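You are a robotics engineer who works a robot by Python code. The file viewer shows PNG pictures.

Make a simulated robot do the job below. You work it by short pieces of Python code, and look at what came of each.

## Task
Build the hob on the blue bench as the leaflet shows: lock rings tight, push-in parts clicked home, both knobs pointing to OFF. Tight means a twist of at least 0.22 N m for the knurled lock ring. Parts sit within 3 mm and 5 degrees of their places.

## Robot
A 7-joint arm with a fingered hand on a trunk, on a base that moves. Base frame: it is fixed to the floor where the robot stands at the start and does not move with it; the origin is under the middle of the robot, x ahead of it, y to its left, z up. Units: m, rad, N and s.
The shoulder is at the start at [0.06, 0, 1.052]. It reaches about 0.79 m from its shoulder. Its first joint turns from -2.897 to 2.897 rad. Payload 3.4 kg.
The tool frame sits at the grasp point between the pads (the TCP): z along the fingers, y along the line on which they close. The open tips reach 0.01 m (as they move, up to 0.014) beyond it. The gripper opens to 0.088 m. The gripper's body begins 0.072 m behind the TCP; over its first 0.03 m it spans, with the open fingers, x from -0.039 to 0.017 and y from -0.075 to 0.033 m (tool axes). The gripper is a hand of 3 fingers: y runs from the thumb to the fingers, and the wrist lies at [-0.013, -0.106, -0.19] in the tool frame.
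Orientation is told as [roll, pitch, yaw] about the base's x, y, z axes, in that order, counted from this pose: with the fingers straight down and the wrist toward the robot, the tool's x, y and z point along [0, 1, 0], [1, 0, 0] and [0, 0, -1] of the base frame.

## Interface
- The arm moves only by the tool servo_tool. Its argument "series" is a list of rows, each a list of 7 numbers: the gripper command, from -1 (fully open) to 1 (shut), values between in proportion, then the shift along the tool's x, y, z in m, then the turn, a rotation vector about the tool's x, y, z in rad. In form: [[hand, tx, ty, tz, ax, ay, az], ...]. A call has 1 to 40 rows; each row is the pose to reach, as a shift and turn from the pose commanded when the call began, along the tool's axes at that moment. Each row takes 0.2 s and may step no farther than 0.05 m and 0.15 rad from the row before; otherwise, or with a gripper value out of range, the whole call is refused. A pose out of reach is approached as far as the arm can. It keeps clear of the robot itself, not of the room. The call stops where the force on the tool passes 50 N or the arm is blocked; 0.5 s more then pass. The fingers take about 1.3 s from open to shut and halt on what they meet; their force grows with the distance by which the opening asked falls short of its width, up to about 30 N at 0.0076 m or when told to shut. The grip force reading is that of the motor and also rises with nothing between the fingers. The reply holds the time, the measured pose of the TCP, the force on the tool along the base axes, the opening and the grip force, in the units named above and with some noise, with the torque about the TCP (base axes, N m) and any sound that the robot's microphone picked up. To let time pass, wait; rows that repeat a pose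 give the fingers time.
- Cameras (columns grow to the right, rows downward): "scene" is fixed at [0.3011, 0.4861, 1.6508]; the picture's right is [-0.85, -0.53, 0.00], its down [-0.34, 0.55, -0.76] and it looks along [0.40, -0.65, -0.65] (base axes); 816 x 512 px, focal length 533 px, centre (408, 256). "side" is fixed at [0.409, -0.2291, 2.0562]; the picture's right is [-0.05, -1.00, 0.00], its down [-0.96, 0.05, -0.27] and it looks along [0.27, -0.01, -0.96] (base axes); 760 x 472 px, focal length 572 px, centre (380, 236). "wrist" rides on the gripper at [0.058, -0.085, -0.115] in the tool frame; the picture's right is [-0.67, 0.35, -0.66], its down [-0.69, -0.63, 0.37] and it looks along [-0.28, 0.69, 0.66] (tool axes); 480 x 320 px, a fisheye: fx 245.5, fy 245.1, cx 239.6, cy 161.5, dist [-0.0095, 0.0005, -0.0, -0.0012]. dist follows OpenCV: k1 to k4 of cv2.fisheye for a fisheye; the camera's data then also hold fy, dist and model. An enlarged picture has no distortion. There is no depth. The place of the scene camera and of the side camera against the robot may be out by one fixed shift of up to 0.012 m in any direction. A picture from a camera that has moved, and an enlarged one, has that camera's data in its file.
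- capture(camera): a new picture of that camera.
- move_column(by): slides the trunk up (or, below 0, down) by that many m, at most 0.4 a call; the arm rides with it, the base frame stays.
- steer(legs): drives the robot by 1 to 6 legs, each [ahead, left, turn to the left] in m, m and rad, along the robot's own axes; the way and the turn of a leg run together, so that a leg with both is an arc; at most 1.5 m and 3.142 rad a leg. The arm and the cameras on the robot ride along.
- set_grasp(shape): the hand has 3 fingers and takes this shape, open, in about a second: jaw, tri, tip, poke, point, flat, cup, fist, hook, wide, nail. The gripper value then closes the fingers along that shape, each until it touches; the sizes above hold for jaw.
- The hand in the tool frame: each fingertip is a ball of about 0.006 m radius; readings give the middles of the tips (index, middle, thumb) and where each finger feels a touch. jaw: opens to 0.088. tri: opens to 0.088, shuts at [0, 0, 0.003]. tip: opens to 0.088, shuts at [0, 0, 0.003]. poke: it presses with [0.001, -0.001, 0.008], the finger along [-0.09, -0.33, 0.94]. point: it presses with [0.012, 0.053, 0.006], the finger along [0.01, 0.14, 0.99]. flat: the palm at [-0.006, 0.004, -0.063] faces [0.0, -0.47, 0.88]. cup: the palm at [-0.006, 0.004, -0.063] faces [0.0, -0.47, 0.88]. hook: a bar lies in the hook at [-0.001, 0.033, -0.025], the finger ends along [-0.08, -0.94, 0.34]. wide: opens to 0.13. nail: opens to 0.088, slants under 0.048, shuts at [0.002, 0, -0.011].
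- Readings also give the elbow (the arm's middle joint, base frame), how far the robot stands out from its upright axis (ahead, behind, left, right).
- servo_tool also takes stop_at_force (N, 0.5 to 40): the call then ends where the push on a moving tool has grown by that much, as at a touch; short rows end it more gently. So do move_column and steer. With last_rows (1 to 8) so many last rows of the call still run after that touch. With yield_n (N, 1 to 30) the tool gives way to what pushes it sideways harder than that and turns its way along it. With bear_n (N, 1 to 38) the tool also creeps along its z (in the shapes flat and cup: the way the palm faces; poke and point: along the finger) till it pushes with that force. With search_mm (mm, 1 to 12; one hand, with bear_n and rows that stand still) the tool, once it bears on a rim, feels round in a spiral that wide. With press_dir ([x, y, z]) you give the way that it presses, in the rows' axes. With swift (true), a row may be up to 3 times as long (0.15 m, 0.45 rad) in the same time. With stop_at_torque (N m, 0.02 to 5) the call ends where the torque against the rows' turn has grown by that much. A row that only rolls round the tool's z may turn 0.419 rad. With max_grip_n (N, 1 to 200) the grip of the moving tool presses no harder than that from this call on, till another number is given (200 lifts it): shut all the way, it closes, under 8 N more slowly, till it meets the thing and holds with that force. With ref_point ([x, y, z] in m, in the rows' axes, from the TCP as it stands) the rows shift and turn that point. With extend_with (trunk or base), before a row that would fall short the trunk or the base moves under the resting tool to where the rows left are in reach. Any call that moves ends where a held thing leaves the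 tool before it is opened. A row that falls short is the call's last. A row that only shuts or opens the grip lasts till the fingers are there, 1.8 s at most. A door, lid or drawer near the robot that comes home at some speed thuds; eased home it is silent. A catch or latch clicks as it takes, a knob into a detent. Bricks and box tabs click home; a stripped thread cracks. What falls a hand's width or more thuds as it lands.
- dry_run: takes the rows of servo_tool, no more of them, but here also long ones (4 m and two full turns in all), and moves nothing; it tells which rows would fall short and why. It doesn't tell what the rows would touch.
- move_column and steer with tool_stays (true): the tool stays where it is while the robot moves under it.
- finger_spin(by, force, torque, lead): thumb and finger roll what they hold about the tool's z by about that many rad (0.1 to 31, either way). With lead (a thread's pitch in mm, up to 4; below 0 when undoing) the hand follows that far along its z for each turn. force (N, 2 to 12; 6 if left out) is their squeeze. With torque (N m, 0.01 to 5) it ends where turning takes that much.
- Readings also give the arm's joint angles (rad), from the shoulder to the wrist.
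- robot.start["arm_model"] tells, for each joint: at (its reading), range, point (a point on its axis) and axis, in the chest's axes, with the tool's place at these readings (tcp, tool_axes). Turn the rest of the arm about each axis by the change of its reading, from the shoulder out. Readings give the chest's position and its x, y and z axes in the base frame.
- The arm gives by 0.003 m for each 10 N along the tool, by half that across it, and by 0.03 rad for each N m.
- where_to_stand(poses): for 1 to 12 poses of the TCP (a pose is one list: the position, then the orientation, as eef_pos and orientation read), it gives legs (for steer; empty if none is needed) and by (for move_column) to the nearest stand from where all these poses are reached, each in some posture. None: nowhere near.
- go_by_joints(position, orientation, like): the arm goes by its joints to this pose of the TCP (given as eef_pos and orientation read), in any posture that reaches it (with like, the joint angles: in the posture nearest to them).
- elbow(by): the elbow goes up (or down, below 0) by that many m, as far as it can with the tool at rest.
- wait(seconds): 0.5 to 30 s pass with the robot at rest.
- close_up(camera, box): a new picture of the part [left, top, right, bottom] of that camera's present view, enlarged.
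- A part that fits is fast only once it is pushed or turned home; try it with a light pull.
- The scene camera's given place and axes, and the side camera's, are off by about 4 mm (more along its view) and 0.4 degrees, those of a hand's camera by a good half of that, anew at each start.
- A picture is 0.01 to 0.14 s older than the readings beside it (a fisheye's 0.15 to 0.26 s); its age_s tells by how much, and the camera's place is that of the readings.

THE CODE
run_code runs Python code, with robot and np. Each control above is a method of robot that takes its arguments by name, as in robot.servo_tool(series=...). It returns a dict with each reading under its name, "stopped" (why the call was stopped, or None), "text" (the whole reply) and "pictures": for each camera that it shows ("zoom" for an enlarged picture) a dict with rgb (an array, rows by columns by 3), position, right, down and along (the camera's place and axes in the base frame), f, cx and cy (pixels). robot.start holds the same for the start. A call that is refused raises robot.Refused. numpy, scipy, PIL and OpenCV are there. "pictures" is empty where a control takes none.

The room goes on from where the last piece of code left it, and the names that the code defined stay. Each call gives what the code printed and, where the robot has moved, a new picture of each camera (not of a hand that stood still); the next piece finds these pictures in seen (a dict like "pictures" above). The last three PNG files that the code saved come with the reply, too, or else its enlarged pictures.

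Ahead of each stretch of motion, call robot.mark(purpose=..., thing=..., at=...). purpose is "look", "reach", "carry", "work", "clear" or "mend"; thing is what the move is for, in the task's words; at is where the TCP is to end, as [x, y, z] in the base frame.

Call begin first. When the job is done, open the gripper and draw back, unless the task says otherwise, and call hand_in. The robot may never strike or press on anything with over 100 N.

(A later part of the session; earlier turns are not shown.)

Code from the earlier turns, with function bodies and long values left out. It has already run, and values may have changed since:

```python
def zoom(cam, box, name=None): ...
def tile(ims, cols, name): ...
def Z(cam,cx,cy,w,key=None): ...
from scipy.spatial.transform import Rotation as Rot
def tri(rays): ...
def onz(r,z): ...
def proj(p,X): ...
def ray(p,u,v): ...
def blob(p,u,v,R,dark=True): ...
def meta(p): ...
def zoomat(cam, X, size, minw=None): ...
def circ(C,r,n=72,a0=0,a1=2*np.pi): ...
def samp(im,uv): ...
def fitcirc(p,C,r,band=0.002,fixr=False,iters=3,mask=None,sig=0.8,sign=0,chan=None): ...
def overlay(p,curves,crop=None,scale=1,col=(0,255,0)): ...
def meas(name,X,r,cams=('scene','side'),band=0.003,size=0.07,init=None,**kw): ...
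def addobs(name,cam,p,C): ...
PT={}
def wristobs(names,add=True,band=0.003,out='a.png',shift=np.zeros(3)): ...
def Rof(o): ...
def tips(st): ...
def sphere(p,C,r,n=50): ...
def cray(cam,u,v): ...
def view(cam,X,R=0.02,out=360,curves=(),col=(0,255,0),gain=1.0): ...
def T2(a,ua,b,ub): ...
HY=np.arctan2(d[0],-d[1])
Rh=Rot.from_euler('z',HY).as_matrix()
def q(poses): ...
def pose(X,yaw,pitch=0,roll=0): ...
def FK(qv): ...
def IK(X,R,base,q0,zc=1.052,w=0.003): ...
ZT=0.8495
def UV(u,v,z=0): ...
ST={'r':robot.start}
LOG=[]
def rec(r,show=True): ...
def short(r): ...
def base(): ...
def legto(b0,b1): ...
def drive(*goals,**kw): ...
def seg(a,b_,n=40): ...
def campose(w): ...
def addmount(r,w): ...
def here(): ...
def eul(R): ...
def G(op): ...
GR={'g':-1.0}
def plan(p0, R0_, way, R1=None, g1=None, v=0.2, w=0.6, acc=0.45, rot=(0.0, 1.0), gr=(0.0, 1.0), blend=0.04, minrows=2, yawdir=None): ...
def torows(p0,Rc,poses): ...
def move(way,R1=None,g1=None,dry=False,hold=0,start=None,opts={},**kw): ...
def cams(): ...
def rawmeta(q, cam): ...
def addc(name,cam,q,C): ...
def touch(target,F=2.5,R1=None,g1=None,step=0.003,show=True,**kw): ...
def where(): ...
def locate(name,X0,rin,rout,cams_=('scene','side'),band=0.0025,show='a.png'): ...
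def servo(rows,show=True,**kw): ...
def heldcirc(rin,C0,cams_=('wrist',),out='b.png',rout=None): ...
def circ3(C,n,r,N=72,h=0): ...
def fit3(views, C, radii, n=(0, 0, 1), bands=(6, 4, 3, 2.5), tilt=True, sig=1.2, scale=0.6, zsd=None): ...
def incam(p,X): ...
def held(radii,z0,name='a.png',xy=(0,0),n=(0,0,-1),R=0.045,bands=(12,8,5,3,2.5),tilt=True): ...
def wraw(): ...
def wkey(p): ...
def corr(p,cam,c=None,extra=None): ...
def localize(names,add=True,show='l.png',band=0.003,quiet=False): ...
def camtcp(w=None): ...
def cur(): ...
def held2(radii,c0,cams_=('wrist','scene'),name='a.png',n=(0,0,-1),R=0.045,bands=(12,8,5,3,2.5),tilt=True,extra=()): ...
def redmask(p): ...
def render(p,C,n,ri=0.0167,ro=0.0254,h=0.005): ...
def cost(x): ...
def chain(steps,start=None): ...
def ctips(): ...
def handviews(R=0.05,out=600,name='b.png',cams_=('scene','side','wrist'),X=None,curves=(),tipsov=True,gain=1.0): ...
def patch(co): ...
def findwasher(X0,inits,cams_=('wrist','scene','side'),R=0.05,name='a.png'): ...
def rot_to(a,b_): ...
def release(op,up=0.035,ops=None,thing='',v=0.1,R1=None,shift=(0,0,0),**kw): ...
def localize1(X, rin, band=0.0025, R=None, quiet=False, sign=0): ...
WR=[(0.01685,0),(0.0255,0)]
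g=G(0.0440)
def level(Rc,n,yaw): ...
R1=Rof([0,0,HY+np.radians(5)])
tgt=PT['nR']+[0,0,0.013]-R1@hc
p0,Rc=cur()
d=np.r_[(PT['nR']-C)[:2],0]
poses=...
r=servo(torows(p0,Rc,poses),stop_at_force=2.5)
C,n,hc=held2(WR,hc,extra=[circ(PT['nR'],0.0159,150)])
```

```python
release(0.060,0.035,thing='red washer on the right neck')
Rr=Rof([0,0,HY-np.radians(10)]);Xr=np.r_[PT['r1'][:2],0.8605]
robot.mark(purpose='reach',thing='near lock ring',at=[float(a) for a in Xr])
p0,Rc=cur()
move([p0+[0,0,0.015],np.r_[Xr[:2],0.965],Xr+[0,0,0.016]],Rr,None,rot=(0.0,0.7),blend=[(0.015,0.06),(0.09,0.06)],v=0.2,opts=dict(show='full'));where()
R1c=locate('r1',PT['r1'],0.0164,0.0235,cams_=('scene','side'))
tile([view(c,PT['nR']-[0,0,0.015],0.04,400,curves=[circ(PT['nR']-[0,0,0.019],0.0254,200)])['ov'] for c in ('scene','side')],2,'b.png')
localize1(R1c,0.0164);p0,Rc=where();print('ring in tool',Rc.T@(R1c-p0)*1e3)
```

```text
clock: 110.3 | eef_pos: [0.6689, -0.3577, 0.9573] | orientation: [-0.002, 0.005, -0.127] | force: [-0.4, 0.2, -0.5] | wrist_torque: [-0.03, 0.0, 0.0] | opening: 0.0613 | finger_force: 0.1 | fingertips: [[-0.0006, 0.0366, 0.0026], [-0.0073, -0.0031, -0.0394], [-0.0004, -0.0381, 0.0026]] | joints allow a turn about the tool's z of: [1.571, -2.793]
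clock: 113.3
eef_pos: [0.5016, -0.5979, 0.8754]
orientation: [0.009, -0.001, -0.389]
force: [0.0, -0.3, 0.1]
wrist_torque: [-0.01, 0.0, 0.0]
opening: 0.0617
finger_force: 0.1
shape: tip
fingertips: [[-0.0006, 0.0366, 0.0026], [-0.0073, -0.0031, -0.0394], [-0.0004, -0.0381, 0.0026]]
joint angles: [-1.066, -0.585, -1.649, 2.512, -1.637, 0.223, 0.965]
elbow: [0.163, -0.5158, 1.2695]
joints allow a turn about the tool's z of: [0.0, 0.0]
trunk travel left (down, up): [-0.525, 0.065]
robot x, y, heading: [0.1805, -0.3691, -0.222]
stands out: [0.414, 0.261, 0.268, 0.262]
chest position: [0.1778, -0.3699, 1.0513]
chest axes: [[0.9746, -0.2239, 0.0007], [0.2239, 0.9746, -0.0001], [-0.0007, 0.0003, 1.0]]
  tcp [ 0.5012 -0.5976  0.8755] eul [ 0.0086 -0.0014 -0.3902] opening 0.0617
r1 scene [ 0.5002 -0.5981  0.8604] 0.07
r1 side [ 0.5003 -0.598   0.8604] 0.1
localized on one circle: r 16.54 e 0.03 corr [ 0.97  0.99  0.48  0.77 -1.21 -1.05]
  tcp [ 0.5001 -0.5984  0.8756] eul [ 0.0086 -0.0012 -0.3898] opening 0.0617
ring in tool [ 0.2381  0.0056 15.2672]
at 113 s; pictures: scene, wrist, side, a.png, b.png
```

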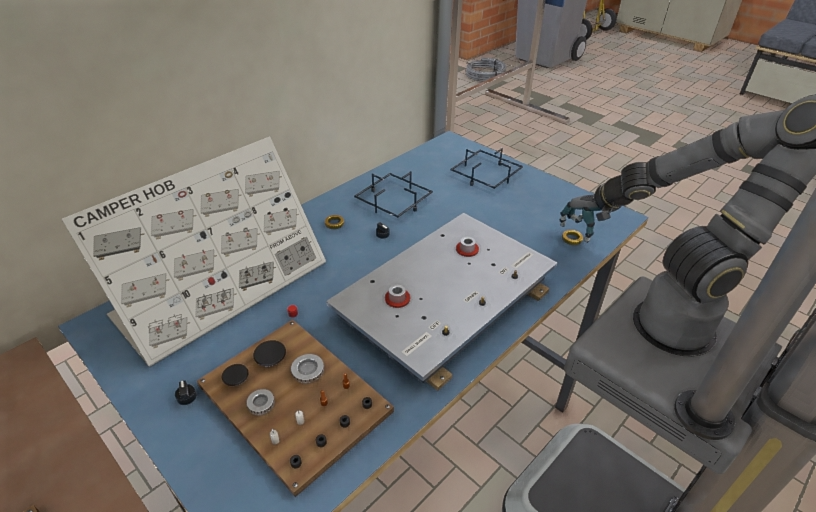

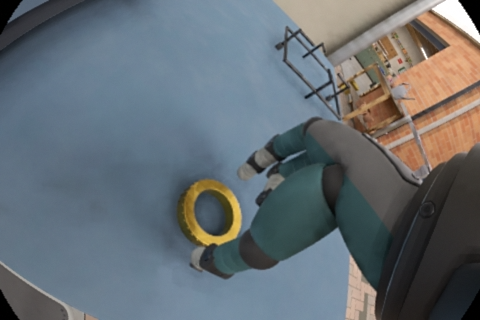

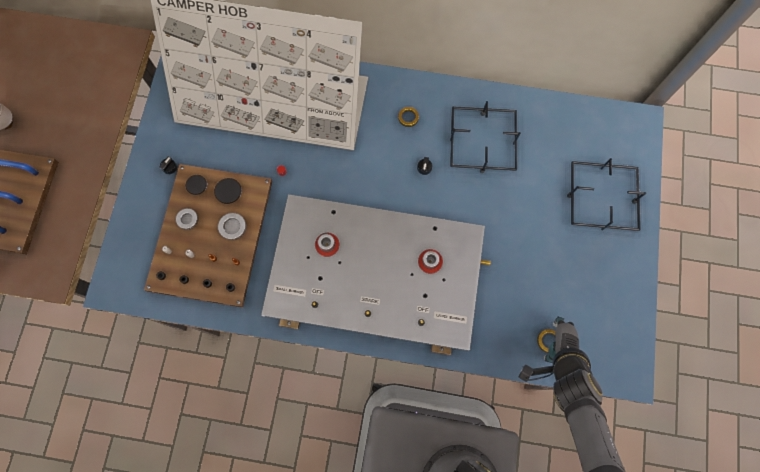

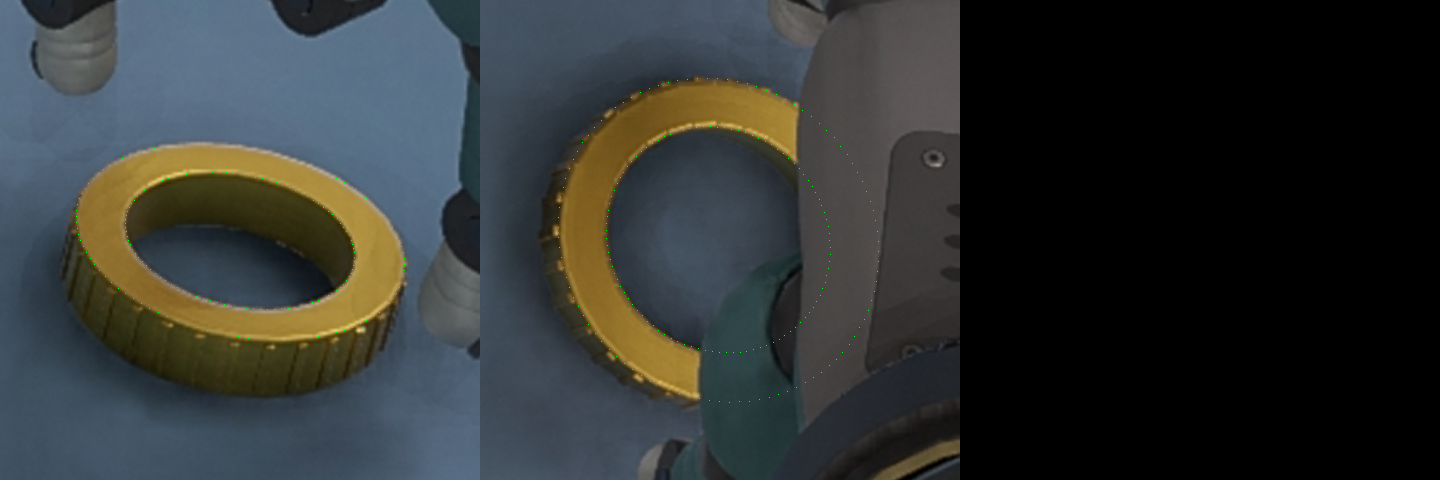

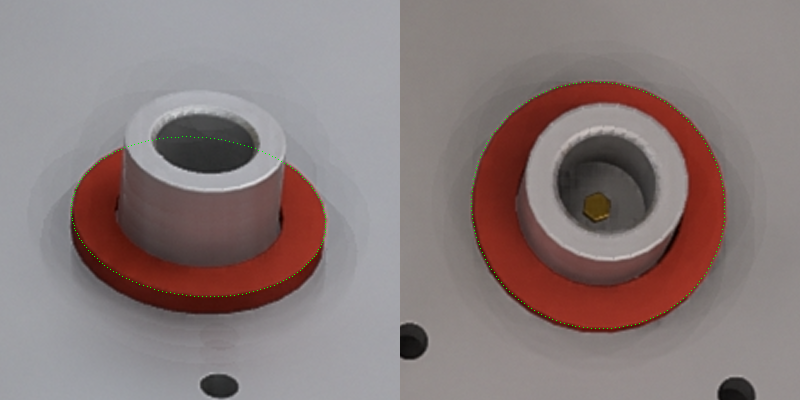

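```python
RR_=[(0.0164,0),(0.0233,0)]
X=np.r_[R1c[:2],0.8603]-Rc@[0,-0.0004,0]
poses=plan(p0,Rc,[X],None,None,v=0.04)+[(X,Rc,G(0.049)),(X,Rc,G(0.036)),(X,Rc,G(0.036))]
r=servo(torows(p0,Rc,poses),max_grip_n=8);where()
if 'touch' in r and r['finger_force']>4:
    C,n,hc=held2(RR_,[0,0,0],cams_=('wrist',),name='b.png')
    robot.mark(purpose='carry',thing='lock ring onto the right burner neck',at=[float(PT['nR'][0]),float(PT['nR'][1]),0.94])
    p0,Rc=cur();R1=Rof([0,0,HY+np.radians(5)]);tgt=PT['nR']+[0,0,0.011+0.007]-R1@hc
    r=move([p0+[0,0,0.11],tgt+[0,0,0.022],tgt],R1,v=0.18,acc=0.35,blend=[(0.07,0.06),(0.06,0.018)],rot=(0.1,0.85),opts=dict(show='full'))
    localize(['eR','pR','gFR','gBR','pL'],show=None);where()
    C,n,hc=held2(RR_,hc,extra=[circ(PT['nR'],0.0159,150)]);print((C-PT['nR'])*1e3)
```

```text
clock: 116.5 | eef_pos: [0.5018, -0.5977, 0.8618] | orientation: [0.009, -0.001, -0.389] | force: [0.4, 1.1, -0.5] | mean force: [0.15, -0.31, -0.12] | wrist_torque: [0.0, 0.0, 0.01] | opening: 0.0408 | finger_force: 8.1 | fingertips: [[0.0007, 0.0254, 0.0034], [-0.0067, -0.0034, -0.0461], [0.0004, -0.0284, 0.0032]] | touch: [[0.0003, 0.0205, 0.0036], -, [-0.0008, -0.025, 0.003]] | joints allow a turn about the tool's z of: [2.618, 0.0]
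  tcp [ 0.5021 -0.5977  0.8615] eul [ 0.0089 -0.0015 -0.39  ] opening 0.0408
held: world [ 0.5002 -0.5955  0.8616] tilt deg [-0.15  0.15] | in tool [ 1.13 -3.09 -0.65] q 0.82
clock: 119.9
eef_pos: [0.6711, -0.3601, 0.9465]
orientation: [-0.008, 0.001, -0.129]
force: [0.1, -0.1, -0.5]
wrist_torque: [-0.01, 0.0, -0.05]
opening: 0.0406
finger_force: 8.2
shape: tip
fingertips: [[0.0007, 0.0254, 0.0034], [-0.0061, -0.0016, -0.049], [0.0004, -0.0284, 0.0032]]
touch: [[0.001, 0.0203, 0.0031], -, [-0.0013, -0.0242, 0.0032]]
joint angles: [-2.335, -0.295, -1.943, 2.128, -1.063, 0.452, 1.066]
elbow: [0.308, -0.4419, 1.2965]
joints allow a turn about the tool's z of: [1.571, -2.793]
trunk travel left (down, up): [-0.525, 0.065]
robot x, y, heading: [0.1805, -0.3691, -0.222]
stands out: [0.521, 0.261, 0.268, 0.262]
chest position: [0.1781, -0.3697, 1.0513]
chest axes: [[0.9746, -0.2239, 0.0003], [0.2239, 0.9746, -0.0006], [-0.0001, 0.0006, 1.0]]
localized with ['eR', 'pR', 'gFR', 'gBR', 'pL'] corr [-1.15  0.45 -0.02 -0.94 -0.17 -0.16] res mm [0.03 0.01 0.03 0.02 0.03]
  tcp [ 0.6707 -0.3608  0.9477] eul [-0.0062  0.0013 -0.1304] opening 0.0406
held: world [ 0.6689 -0.36    0.9465] tilt deg [-0.55  1.65] | in tool [ 0.61 -1.86  1.19] q 0.51
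[ 0.3846 -2.3474 12.9436]
at 120 s; pictures: scene, wrist, side, b.png, a.png
```

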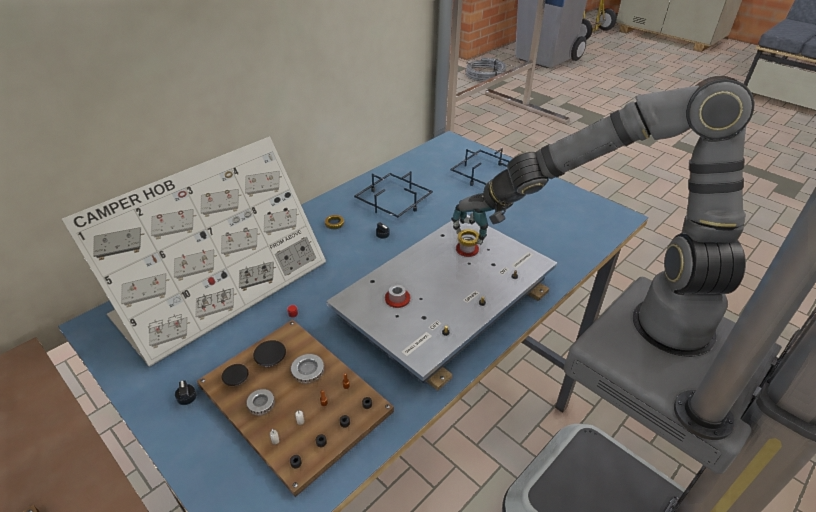

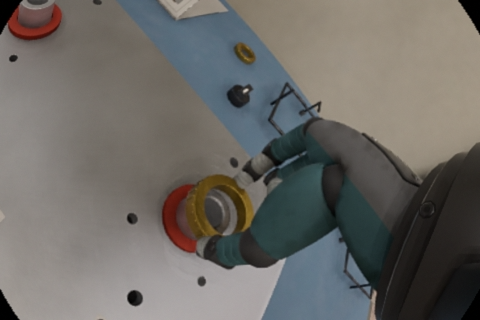

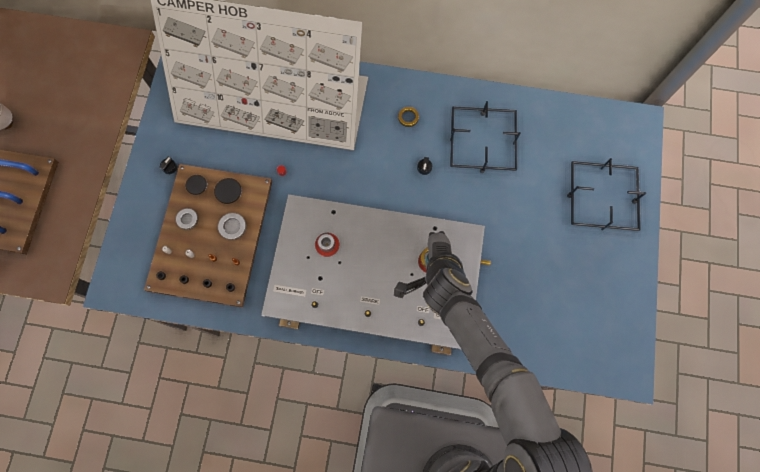

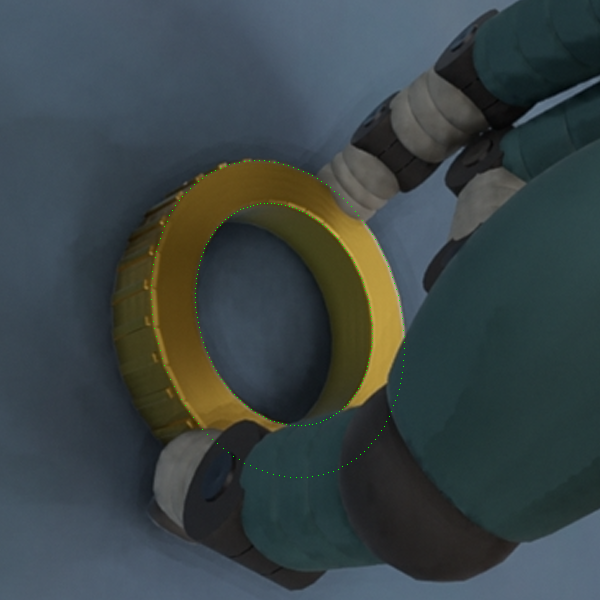

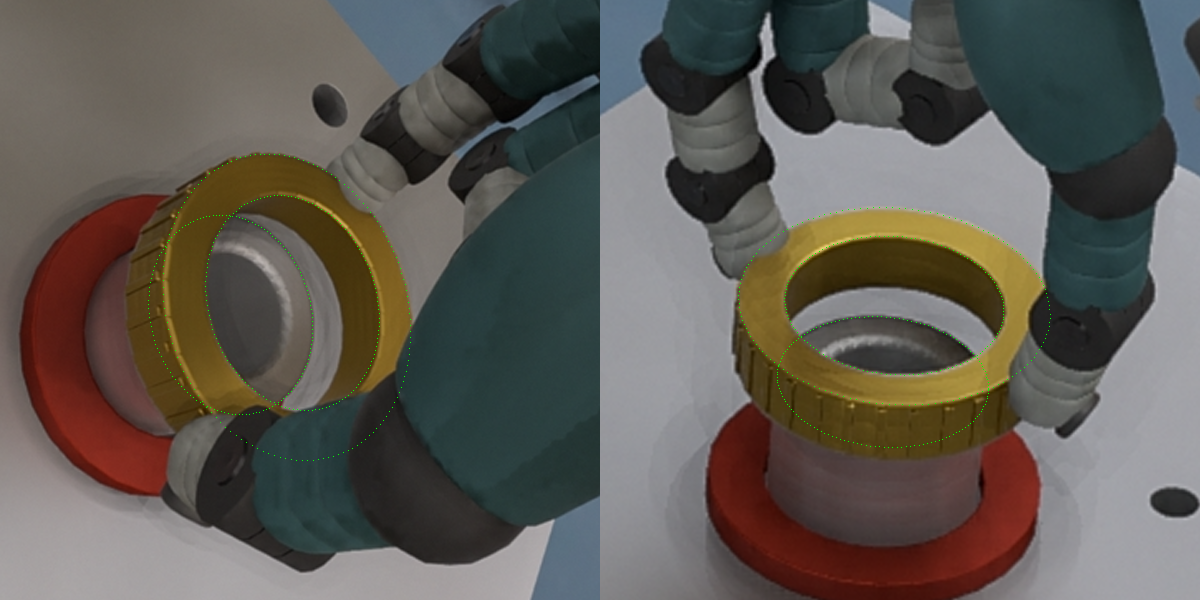

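```python
import re
CMD={'p':None,'R':None,'np':1,'nr':1}
def cmdupdate(l):
    pm,Rm=np.array(l['eef_pos']),Rof(l['orientation']);txt=l['text'];rows=l.get('rows');kw=l.get('kw',{})
    F=np.array(l.get('mean force',l['force']));pm=pm-(F*np.array([0.00015,0.00015,0.0004]) if np.linalg.norm(F)>2 else 0)
    if CMD['p'] is None or 'now the measured one' in txt or l.get('reset'):
        CMD.update(p=pm,R=Rm,np=1,nr=2);return
    p,R=CMD['p'],CMD['R'];resetp=False
    if rows is not None:
        m=re.search(r'stopped in row (\d+)',txt);row=np.array(rows[int(m.group(1))-1 if m else -1])
        p=p+R@row[1:4];R=R@Rot.from_rotvec(row[4:]).as_matrix();resetp=bool(m) or 'bear_n' in kw or 'yield_n' in kw
    CMD['np']=1 if resetp else min(CMD['np']+1,3);CMD['nr']=min(CMD['nr']+1,7)
    CMD['p']=p+(pm-p)/CMD['np'];CMD['R']=Rot.from_rotvec(Rot.from_matrix(Rm@R.T).as_rotvec()/CMD['nr']).as_matrix()@R
i0=max(i for i,l in enumerate(LOG) if 'now the measured one' in l['text'])
for l in LOG[i0:]:
    cmdupdate(l);print(np.round((np.array(l['eef_pos'])-CMD['p'])*1e3,1),np.round(eul(CMD['R']),4),l['orientation'])
_servo1=servo
def servo(rows,show=True,**kw):
    r=_servo1(rows,show=show,**kw);cmdupdate(LOG[-1]);return r
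def cmd(): return CMD['p'].copy(),CMD['R'].copy()
def move(way,R1=None,g1=None,dry=False,hold=0,opts={},**kw):
    p0,Rc=cmd();poses=plan(p0,Rc,way,R1,g1,**kw);poses+=[poses[-1]]*hold
    rows=torows(p0,Rc,poses)
    if dry: print(len(rows),robot.dry_run(series=rows)['text'].split('\nfingertips')[0]);return rows
    return servo(rows,**opts)
def rel(steps,**kw):
    # steps: (world shift, grip or None[, world rotation vector]) counted from the commanded pose
    p0,Rc=cmd();poses=[(p0+np.array(s[0],float),Rot.from_rotvec(s[2]).as_matrix()@Rc if len(s)>2 else Rc,GR['g'] if s[1] is None else s[1]) for s in steps]
    return servo(torows(p0,Rc,poses),**kw)
def release(op,up=0.035,ops=None,thing='',v=0.1,R1=None,shift=(0,0,0),**kw):
    p0,Rc=cmd();tgt=p0+np.array([0,0,up])+shift
    robot.mark(purpose='clear',thing=thing,at=[float(a) for a in tgt])
    poses=[(p0,Rc,G(o)) for o in (ops or [op])];GR['g']=G(op)
    poses+=plan(p0,Rc,[tgt],R1,None,v=v,rot=(0.4,1));return servo(torows(p0,Rc,poses),**kw)
bot=C-0.011*n;d=np.r_[(PT['nR']-(bot+C)/2)[:2],0];rv=rot_to(n,np.array([0,0,1.])).as_rotvec()*0.7;print(d*1e3,rv)
r=rel([(d*0.6,None,rv*0.6),(d,None,rv),(d,None,rv)])
localize(['eR','pR','gFR','gBR','pL'],show=None);where()
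C,n,hc=held2(RR_,hc,extra=[circ(PT['nR'],0.0159,150)]);print((C-0.011*n-PT['nR'])*1e3)
```

```text
[0. 0. 0.] [ 0.002  0.001 -0.454] [0.002, 0.001, -0.454]
[0.9 0.9 2. ] [ 0.0027  0.0003 -0.454 ] [0.004, -0.001, -0.454]
[0.4 0.  1.6] [ 0.0024 -0.002  -0.9998] [0.004, -0.005, -0.999]
[-0.2  0.4  0.6] [ 0.0027 -0.0022 -0.9996] [0.004, -0.003, -0.999]
[-0.5 -0.1  0.6] [ 0.0029 -0.0024 -0.9997] [0.004, -0.003, -1.0]
[ 0.2 -0.3 -0.4] [ 0.0031 -0.0025 -0.9997] [0.004, -0.003, -1.0]
[ 0.5 -0.1 -1.2] [ 0.0031 -0.0025 -0.9996] [0.003, -0.003, -0.999]
[0.2 1.  0.3] [ 0.0007  0.0006 -0.1275] [-0.001, 0.004, -0.128]
[ 1.1 -0.2 -0.1] [ 0.0009  0.0013 -0.128 ] [0.002, 0.005, -0.131]
[-0.7  0.4 -0.1] [ 0.0005  0.0018 -0.1278] [-0.002, 0.005, -0.127]
[ 0.6  0.4 -0.2] [ 0.0041 -0.0018 -0.3903] [0.009, -0.001, -0.389]
[0.2 0.3 1. ] [ 0.0048 -0.0016 -0.3901] [0.009, -0.001, -0.389]
[ 0.  -0.6 -1.7] [-0.0046  0.0009 -0.1276] [-0.008, 0.001, -0.129]
[-0.4378  2.5062  0.    ] [ 0.0202  0.0068 -0.    ]
clock: 120.6 | eef_pos: [0.6711, -0.3586, 0.9485] | orientation: [0.015, 0.008, -0.13] | force: [0.0, 1.1, -0.8] | wrist_torque: [-0.01, 0.0, -0.03] | opening: 0.0406 | finger_force: 8.0 | fingertips: [[0.0007, 0.0254, 0.0034], [-0.0061, -0.0016, -0.049], [0.0004, -0.0284, 0.0032]] | touch: [[0.0011, 0.0209, 0.0031], -, [-0.0007, -0.0251, 0.0031]] | joints allow a turn about the tool's z of: [1.571, -2.793]
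localized with ['eR', 'pR', 'gFR', 'gBR', 'pL'] corr [-0.42  0.66  0.38 -0.12  3.03 -3.4 ] res mm [0.05 0.02 0.04 0.05 0.06]
  tcp [ 0.6709 -0.3582  0.9478] eul [ 0.0119  0.0096 -0.1294] opening 0.0406
held: world [ 0.6687 -0.3571  0.9472] tilt deg [0.12 0.24] | in tool [ 0.83 -2.24  0.66] q 0.57
[0.1788 0.5547 2.598 ]
at 121 s; pictures: scene, wrist, side, a.png
```

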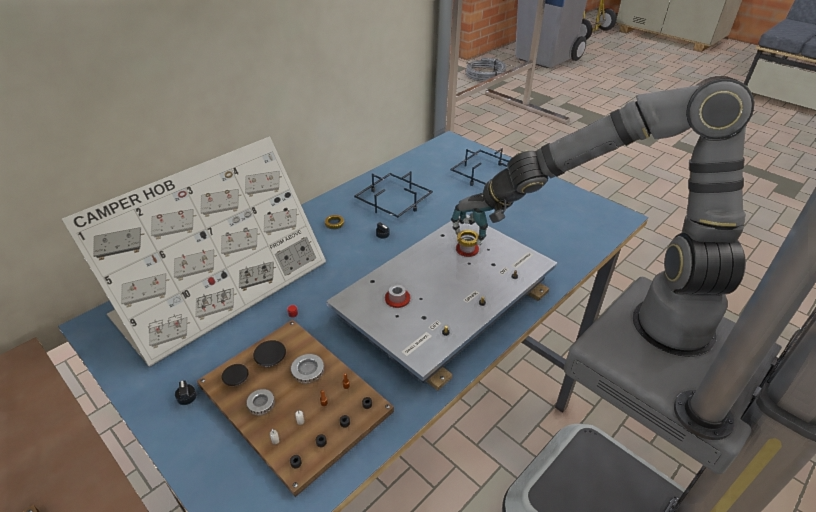

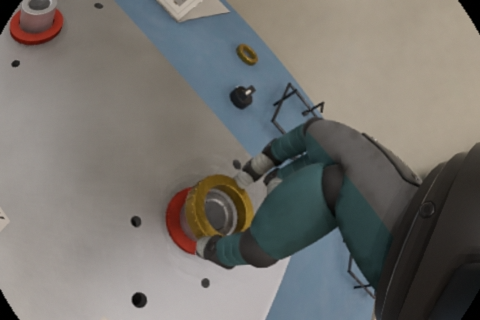

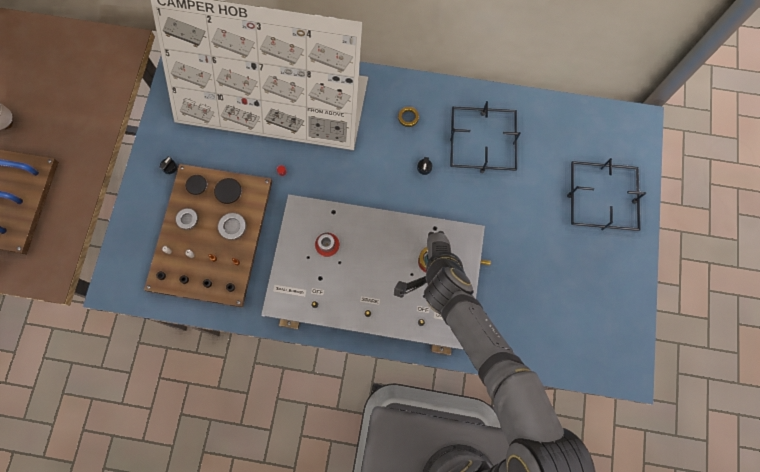

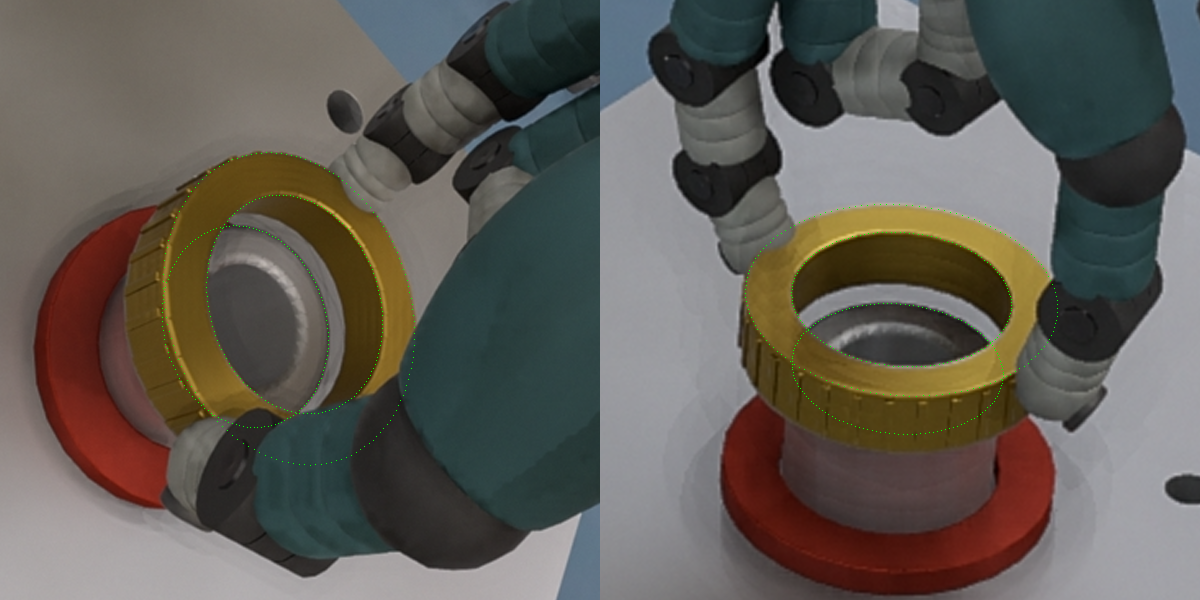

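```python
d=np.array([-0.0002,-0.0005,0])
r=rel([(d-[0,0,z],None) for z in np.arange(0.001,0.0225,0.0018)],stop_at_force=3)
localize(['eR','pR','gFR','gBR','pL'],show=None);where()
C,n,hc=held2(RR_,hc,extra=[circ(PT['nR'],0.0159,150)]);print((C-0.011*n-PT['nR'])*1e3)
```

```text
clock: 123.6 | eef_pos: [0.6711, -0.3583, 0.9304] | orientation: [0.016, 0.008, -0.13] | force: [1.4, -1.4, -3.2] | wrist_torque: [-0.01, -0.06, -0.03] | opening: 0.0404 | finger_force: 7.9 | fingertips: [[0.0007, 0.0254, 0.0034], [-0.0061, -0.0016, -0.049], [0.0007, -0.0285, 0.0025]] | touch: [[-0.0004, 0.0217, 0.0035], -, [0.0001, -0.0244, 0.0017]] | joints allow a turn about the tool's z of: [1.571, -2.793] | stopped in row 12: the force on the tool changed by as much as was asked; the commanded pose now lies on the row's line, as far along as the tool got
localized with ['eR', 'pR', 'gFR', 'gBR', 'pL'] corr [-1.03  1.12 -0.29 -0.69 -0.37  0.17] res mm [0.02 0.03 0.01 0.03 0.01]
  tcp [ 0.6708 -0.3582  0.9306] eul [ 0.018   0.0091 -0.1305] opening 0.0404
held: world [ 0.6686 -0.3571  0.9298] tilt deg [ 0.95 -2.8 ] | in tool [ 0.81 -2.34  0.81] q 0.49
[ -0.1524   1.0785 -14.7697]
at 124 s; pictures: scene, wrist, side, a.png
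```

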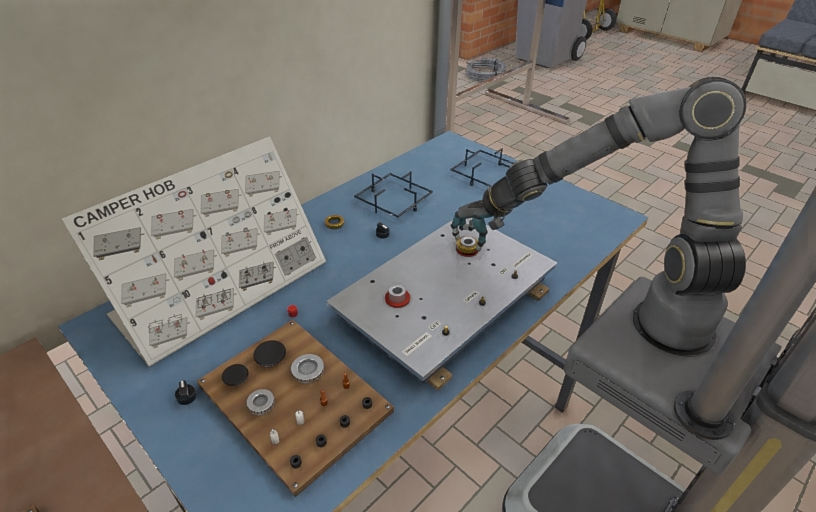

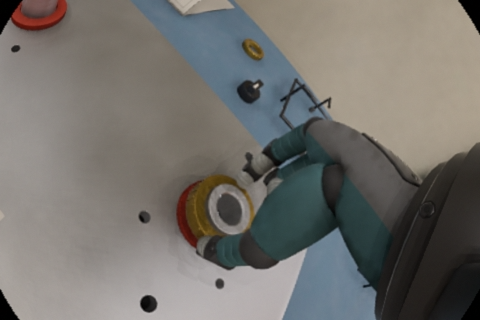

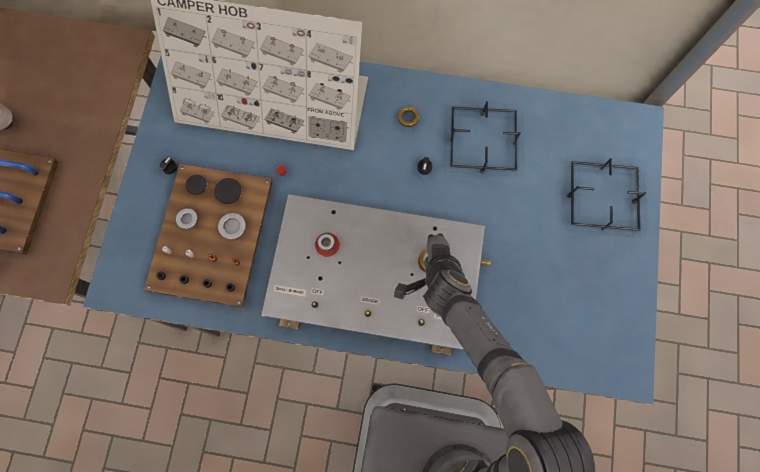

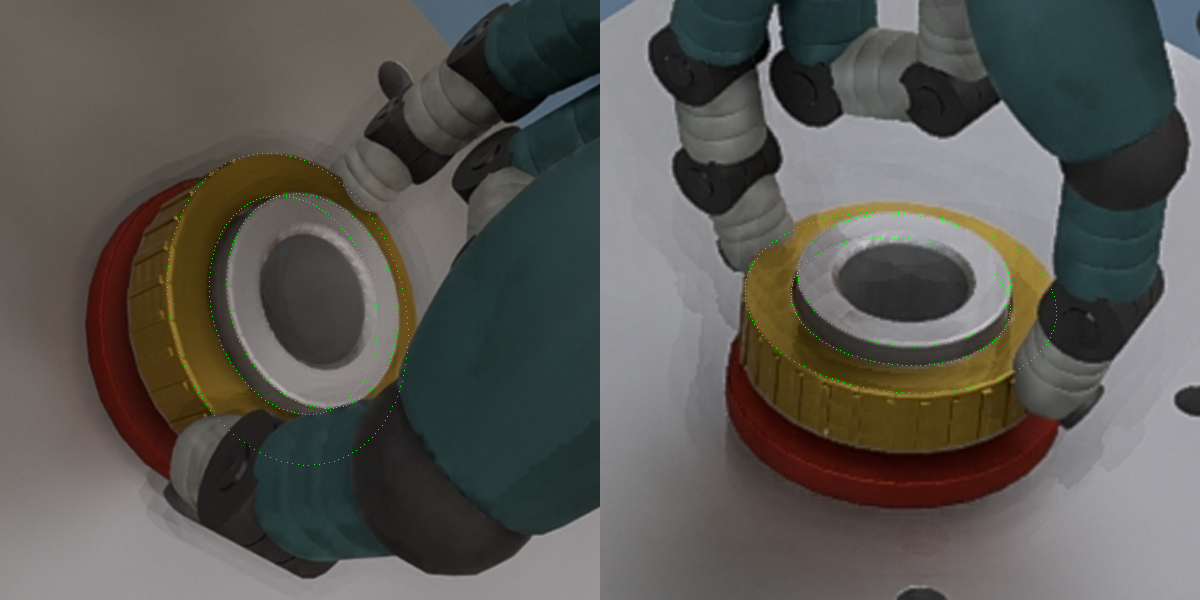

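```python
robot.mark(purpose='work',thing='lock ring on the right neck',at=[float(PT['nR'][0]),float(PT['nR'][1]),0.926])
def spin(**kw):
    r=robot.finger_spin(**kw);rec(r,'full');LOG[-1]['reset']=True;cmdupdate(LOG[-1]);GR['g']=G(r['opening']);addmount(r,wraw());return r
r=spin(by=6.3,force=8,torque=0.32,lead=3)
localize(['eR','pR','gFR','gBR','pL'],show=None);p0,Rc=where()
def ringz(N,z0,cams_=('wrist','scene'),name='a.png'):
    X=np.r_[N[:2],z0];vs=[view(c,X,0.04,600) for c in cams_]
    C,n,q_=fit3(vs,X,[(0.0233,0),(0.0164,0)],bands=(10,6,3,2.5))
    print('ring top',C,'above plate',round((C[2]-PT['eL'][2])*1e3,2),'off',np.round((C-N)[:2]*1e3,2),'tilt',np.round(np.degrees(n[:2]),1),q_)
    tile([overlay(p,[circ3(C,n,r_,150,h)[0] for r_,h in ((0.0233,0),(0.0164,0),(0.0233,-0.011))]+[circ(np.r_[N[:2],PT['eL'][2]+0.005],0.0254,150)]) for p in vs],len(vs),name);return C,n
C,n=ringz(PT['nR'],0.928)
```

```text
clock: 146.0
eef_pos: [0.6704, -0.3582, 0.9284]
orientation: [0.016, 0.008, -0.128]
force: [0.7, 0.1, -0.4]
wrist_torque: [-0.01, 0.03, 0.0]
opening: 0.0582
finger_force: 0.1
shape: tip
fingertips: [[0.0086, 0.0289, 0.0037], [-0.0073, -0.0024, -0.0431], [-0.0079, -0.0318, 0.0027]]
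joint angles: [-2.416, -0.339, -2.03, 2.14, -1.164, 0.421, 1.168]
elbow: [0.3165, -0.4454, 1.2917]
trunk travel left (down, up): [-0.524, 0.066]
robot x, y, heading: [0.1805, -0.3691, -0.222]
stands out: [0.524, 0.261, 0.268, 0.262]
chest position: [0.1781, -0.3697, 1.0513]
chest axes: [[0.9746, -0.2239, 0.0003], [0.2239, 0.9746, -0.0006], [-0.0002, 0.0006, 1.0]]
fingers rolled: 6.283
strokes: 11
  rejected gBR 5.29 0.35
localized with ['eR', 'pR', 'gFR', 'pL'] corr [-0.18 -0.23 -0.08 -0.09 -0.14  0.29] res mm [0.02 0.02 0.03 0.01]
  tcp [ 0.6711 -0.3577  0.9283] eul [ 0.0181  0.0108 -0.1301] opening 0.0582
ring top [ 0.6687 -0.3576  0.9281] above plate 18.4 off [0.18 0.05] tilt [-0.5  0.3] 0.5945945945945946
at 146 s; pictures: scene, wrist, side, a.png
```

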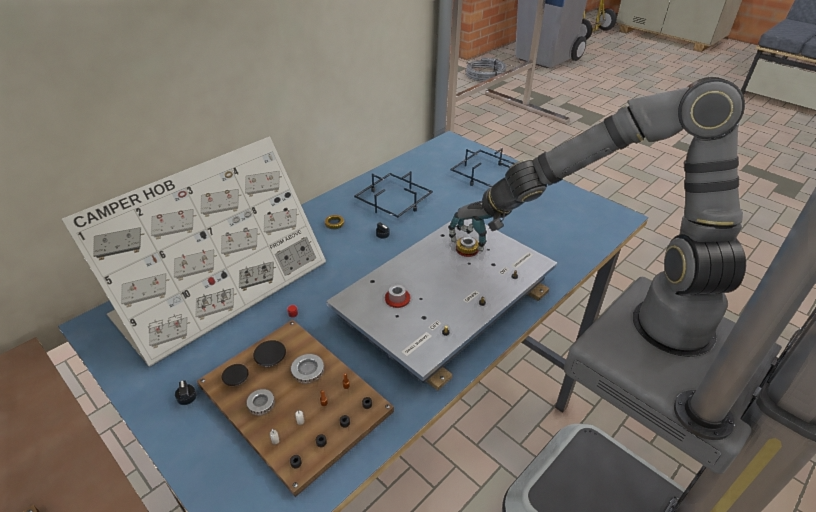

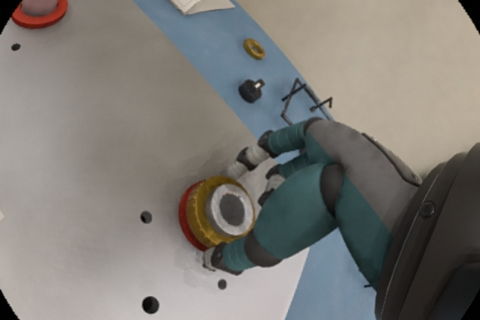

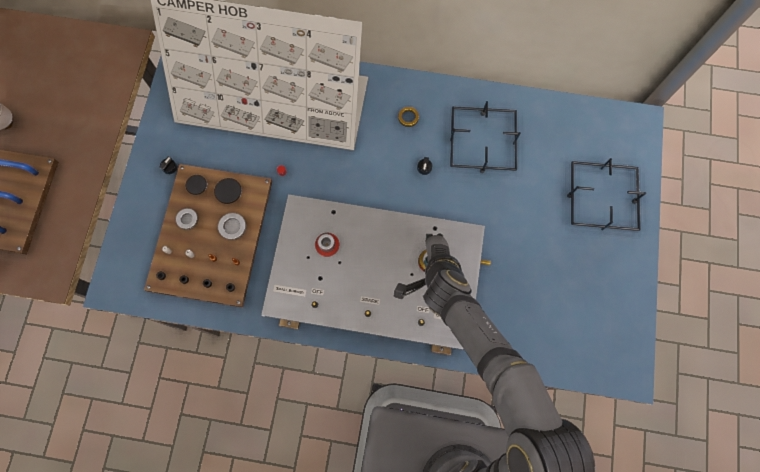

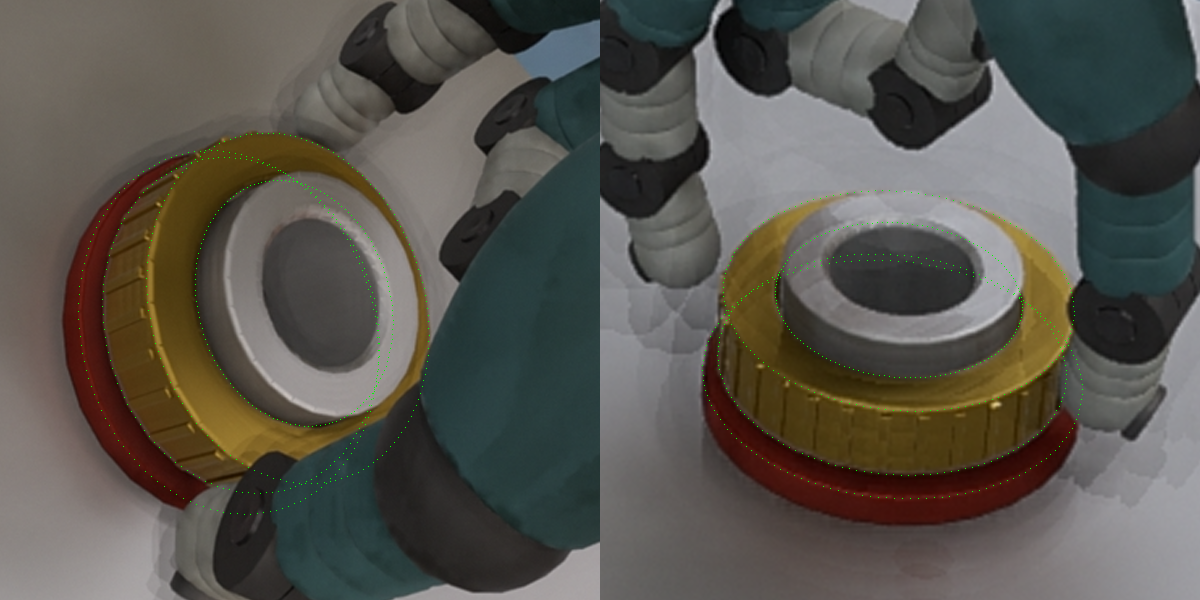

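```python
r=spin(by=13,force=8,torque=0.32,lead=2.5)
localize(['eR','pR','gFR','gBR','pL'],show=None);p0,Rc=where()
C,n=ringz(PT['nR'],0.926)
```

```text
clock: 199.0
eef_pos: [0.6711, -0.3595, 0.9242]
orientation: [-0.002, 0.022, -1.155]
force: [0.0, 0.4, -0.2]
mean force: [0.11, 0.06, 0.33]
wrist_torque: [-0.03, 0.0, -0.02]
opening: 0.053
finger_force: 0.0
shape: tip
fingertips: [[0.0007, 0.0321, 0.0032], [-0.0067, -0.0033, -0.0405], [-0.0005, -0.033, 0.0019]]
joint angles: [-2.876, -0.586, -2.192, 1.84, -1.189, 1.271, 2.119]
elbow: [0.3929, -0.4358, 1.2569]
trunk travel left (down, up): [-0.524, 0.066]
robot x, y, heading: [0.1805, -0.3691, -0.222]
stands out: [0.514, 0.261, 0.268, 0.262]
chest position: [0.1792, -0.3698, 1.0521]
chest axes: [[0.9746, -0.2239, 0.0002], [0.2239, 0.9746, -0.0007], [0.0, 0.0007, 1.0]]
fingers rolled: 9.913
strokes: 18
stopped: the twist at the wrist rose to the torque asked for
  rejected pR 4.3 0.31
localized with ['eR', 'gFR', 'gBR'] corr [-0.43  0.73  1.43 -0.44  0.02  0.31] res mm [0.01 0.01 0.02]
  tcp [ 0.67   -0.3599  0.9238] eul [-0.0005  0.0222 -1.1556] opening 0.053
ring top [ 0.6687 -0.3578  0.9254] above plate 15.75 off [ 0.19 -0.14] tilt [-0.3  1. ] 0.5288135593220339
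at 199 s; pictures: scene, wrist, side, a.png
```

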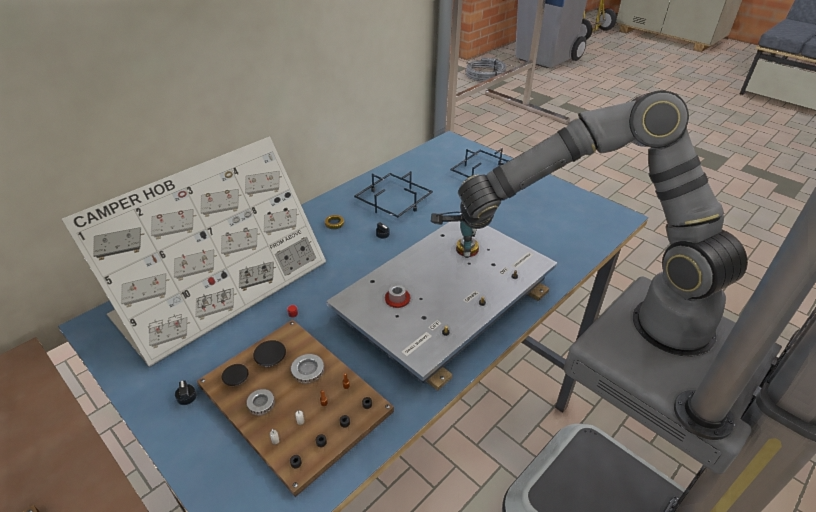

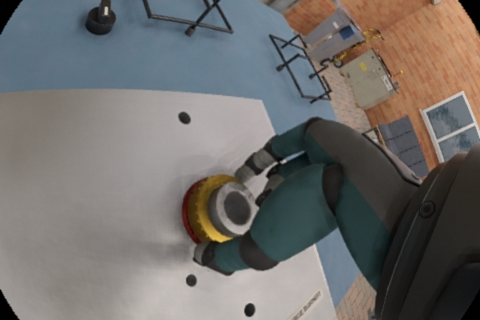

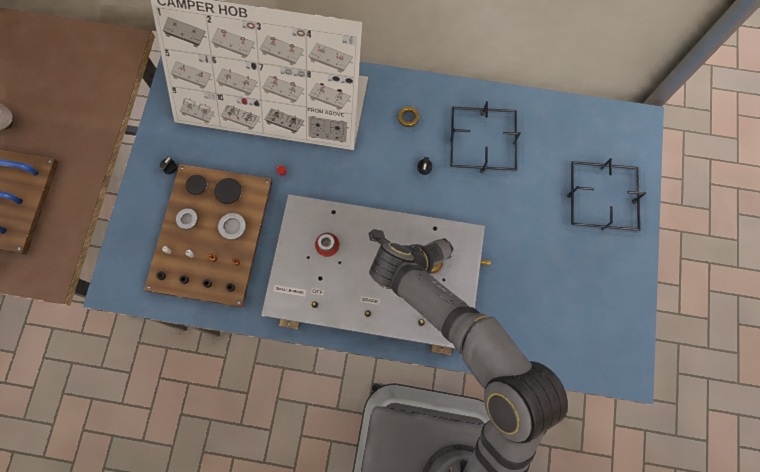

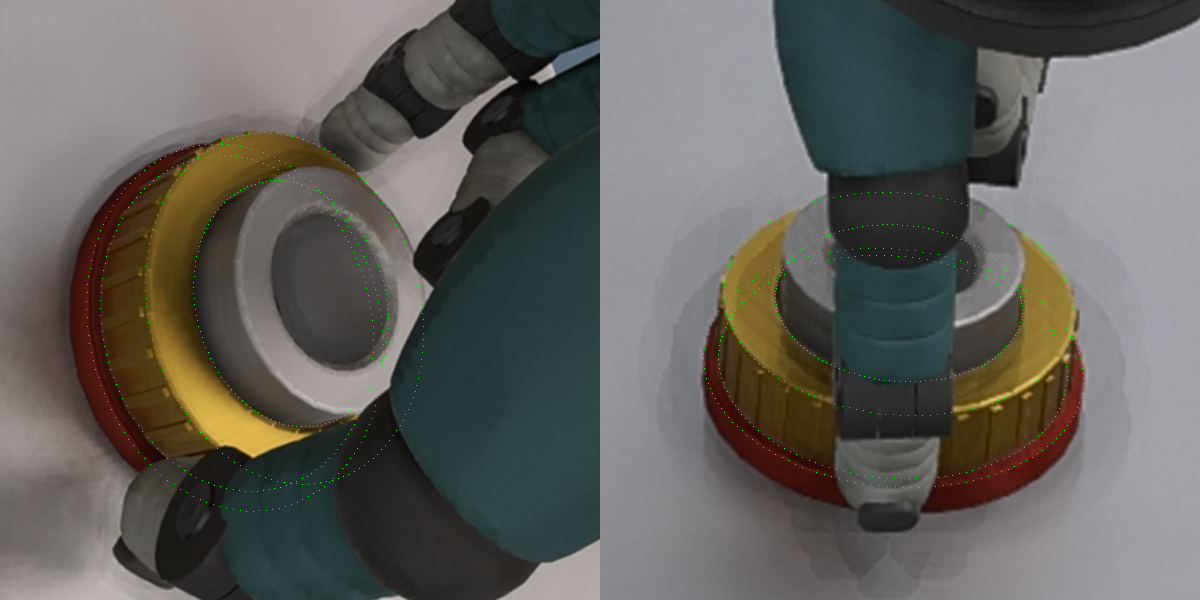

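```python
for nm,a_,b_ in (('leaf bottom right',(326,263),(354,149.5)),('leaf top right',(270,137.5),(361.5,21.5)),('leaf bottom left',(149,365),(175,122)),('leaf back right',(0,0),(0,0)))[:3]:
    X,e=tri([cray('scene',*a_),cray('side',*b_)]);print(nm,Rh.T@X,round(e[0]*1e3,1))
print('leaf back foot',Rh.T@onz(cray('side',368,76),ZT))
Ru=Rof([0,0,HY+np.radians(0)]);Xu=UV(0.71,-0.22,1.03)
b=base();qn=np.array(ST['r']['joint angles'])
print(IK(Xu,Ru,b,np.array([-2.3,-0.1,-1.9,2,-1,0.5,1]))[0],IK(Xu,Ru,b,np.array([0,0.1,0.2,2,0,0.8,0]))[0])
R2=Rof([np.radians(25),0,HY-np.radians(41)]);bC=np.r_[UV(0.32,-0.113)[:2],HY]
print(IK(np.r_[PT['r2'][:2],0.861],R2,bC,np.array([0,1.1,0,0.9,0,0.6,0.7])))
bD=np.r_[UV(0.23,0.06)[:2],HY]
print(IK(PT['nL'],R2,bD,np.array([0,0.4,0,2,0,0.6,0.7])))
p0,Rc=cmd();move([p0+[0,0,0.05],Xu],Ru,G(0.060),dry=True,rot=(0.2,1),gr=(0,0.01));
```

```text
leaf bottom right [ 0.9763 -0.0023  0.8486] 1.3
leaf top right [ 1.1242 -0.0011  1.1134] 1.6
leaf bottom left [0.9744 0.4173 0.856 ] 0.5
leaf back foot [ 1.1697 -0.0014  0.8495]
[-2.6171  0.1638 -2.363   2.1029 -0.1008  0.5323  0.3472] [ 0.0329 -0.1204  0.3249  2.1032 -0.2681  0.5451  0.4807]
(array([-0.0802,  1.2081, -0.1977,  0.7601, -0.0263,  0.4394,  0.964 ]), np.float64(6.902748730576591e-07), np.float64(7.997265614974188e-06))
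(array([-0.0572,  0.1344, -0.2309,  2.2678,  0.0241, -0.0188,  0.6797]), np.float64(2.4654303564291396e-06), np.float64(3.4989938621767915e-05))
14 every row is in reach
at 199 s; pictures: scene, wrist, side
```

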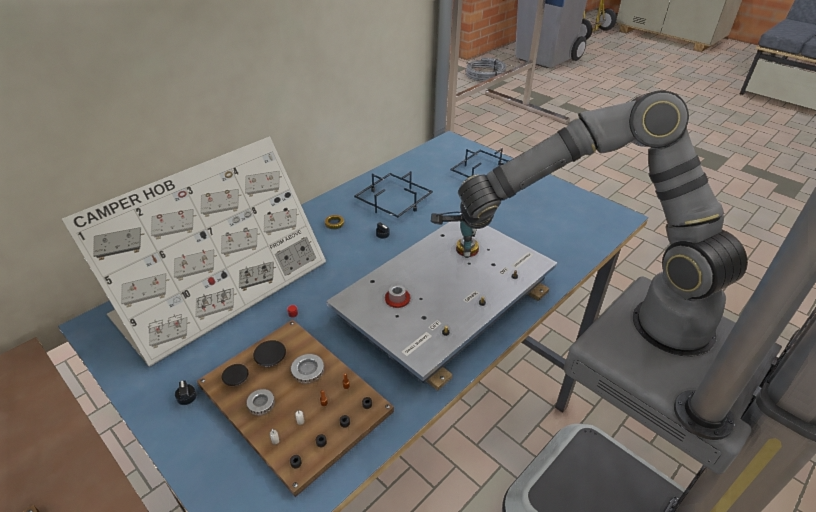

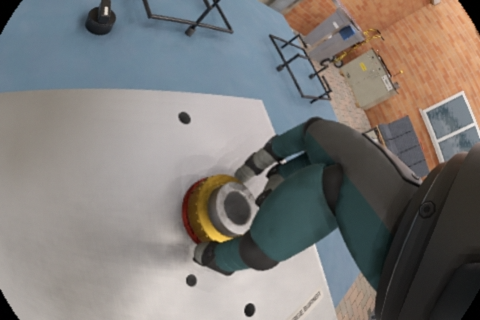

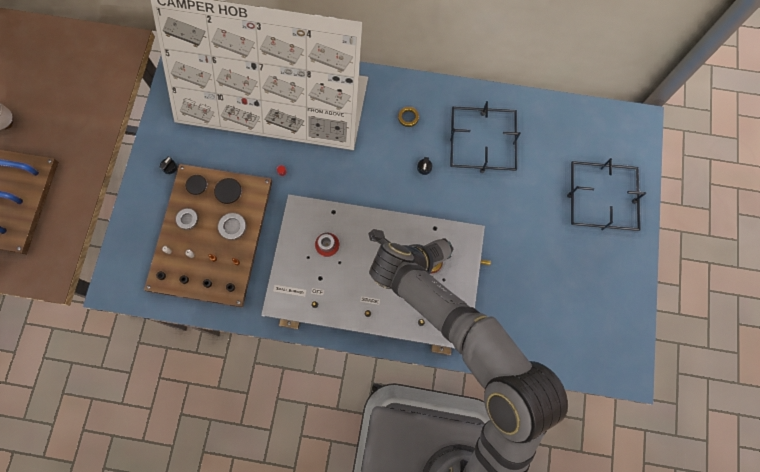

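```python
robot.mark(purpose='clear',thing='lock ring on the right neck',at=[float(a) for a in Xu])
p0,Rc=cmd();r=move([p0+[0,0,0.05],Xu],Ru,G(0.060),rot=(0.2,1),gr=(0,0.01),opts=dict(show='full'))
C,n=ringz(PT['nR'],0.9254,cams_=('scene','side'))
```

```text
clock: 202.2
eef_pos: [0.6461, -0.3651, 1.0315]
orientation: [-0.001, -0.002, -0.216]
force: [0.2, -0.3, -0.4]
wrist_torque: [-0.02, 0.0, 0.02]
opening: 0.0603
finger_force: 0.0
shape: tip
fingertips: [[0.0008, 0.036, 0.0028], [-0.0067, -0.0033, -0.0405], [0.0005, -0.037, 0.0018]]
joint angles: [-1.861, -0.592, -1.248, 2.093, -1.173, 0.929, 1.103]
elbow: [0.2791, -0.5182, 1.274]
joints allow a turn about the tool's z of: [1.571, -2.618]
trunk travel left (down, up): [-0.524, 0.066]
robot x, y, heading: [0.1805, -0.3691, -0.222]
stands out: [0.502, 0.261, 0.268, 0.262]
chest position: [0.1783, -0.3711, 1.0514]
chest axes: [[0.9746, -0.2239, 0.0004], [0.2239, 0.9746, -0.0004], [-0.0003, 0.0005, 1.0]]
ring top [ 0.6687 -0.3577  0.9254] above plate 15.75 off [0.16 0.  ] tilt [-0.6  0.4] 0.5672727272727273
at 202 s; pictures: scene, wrist, side, a.png
```

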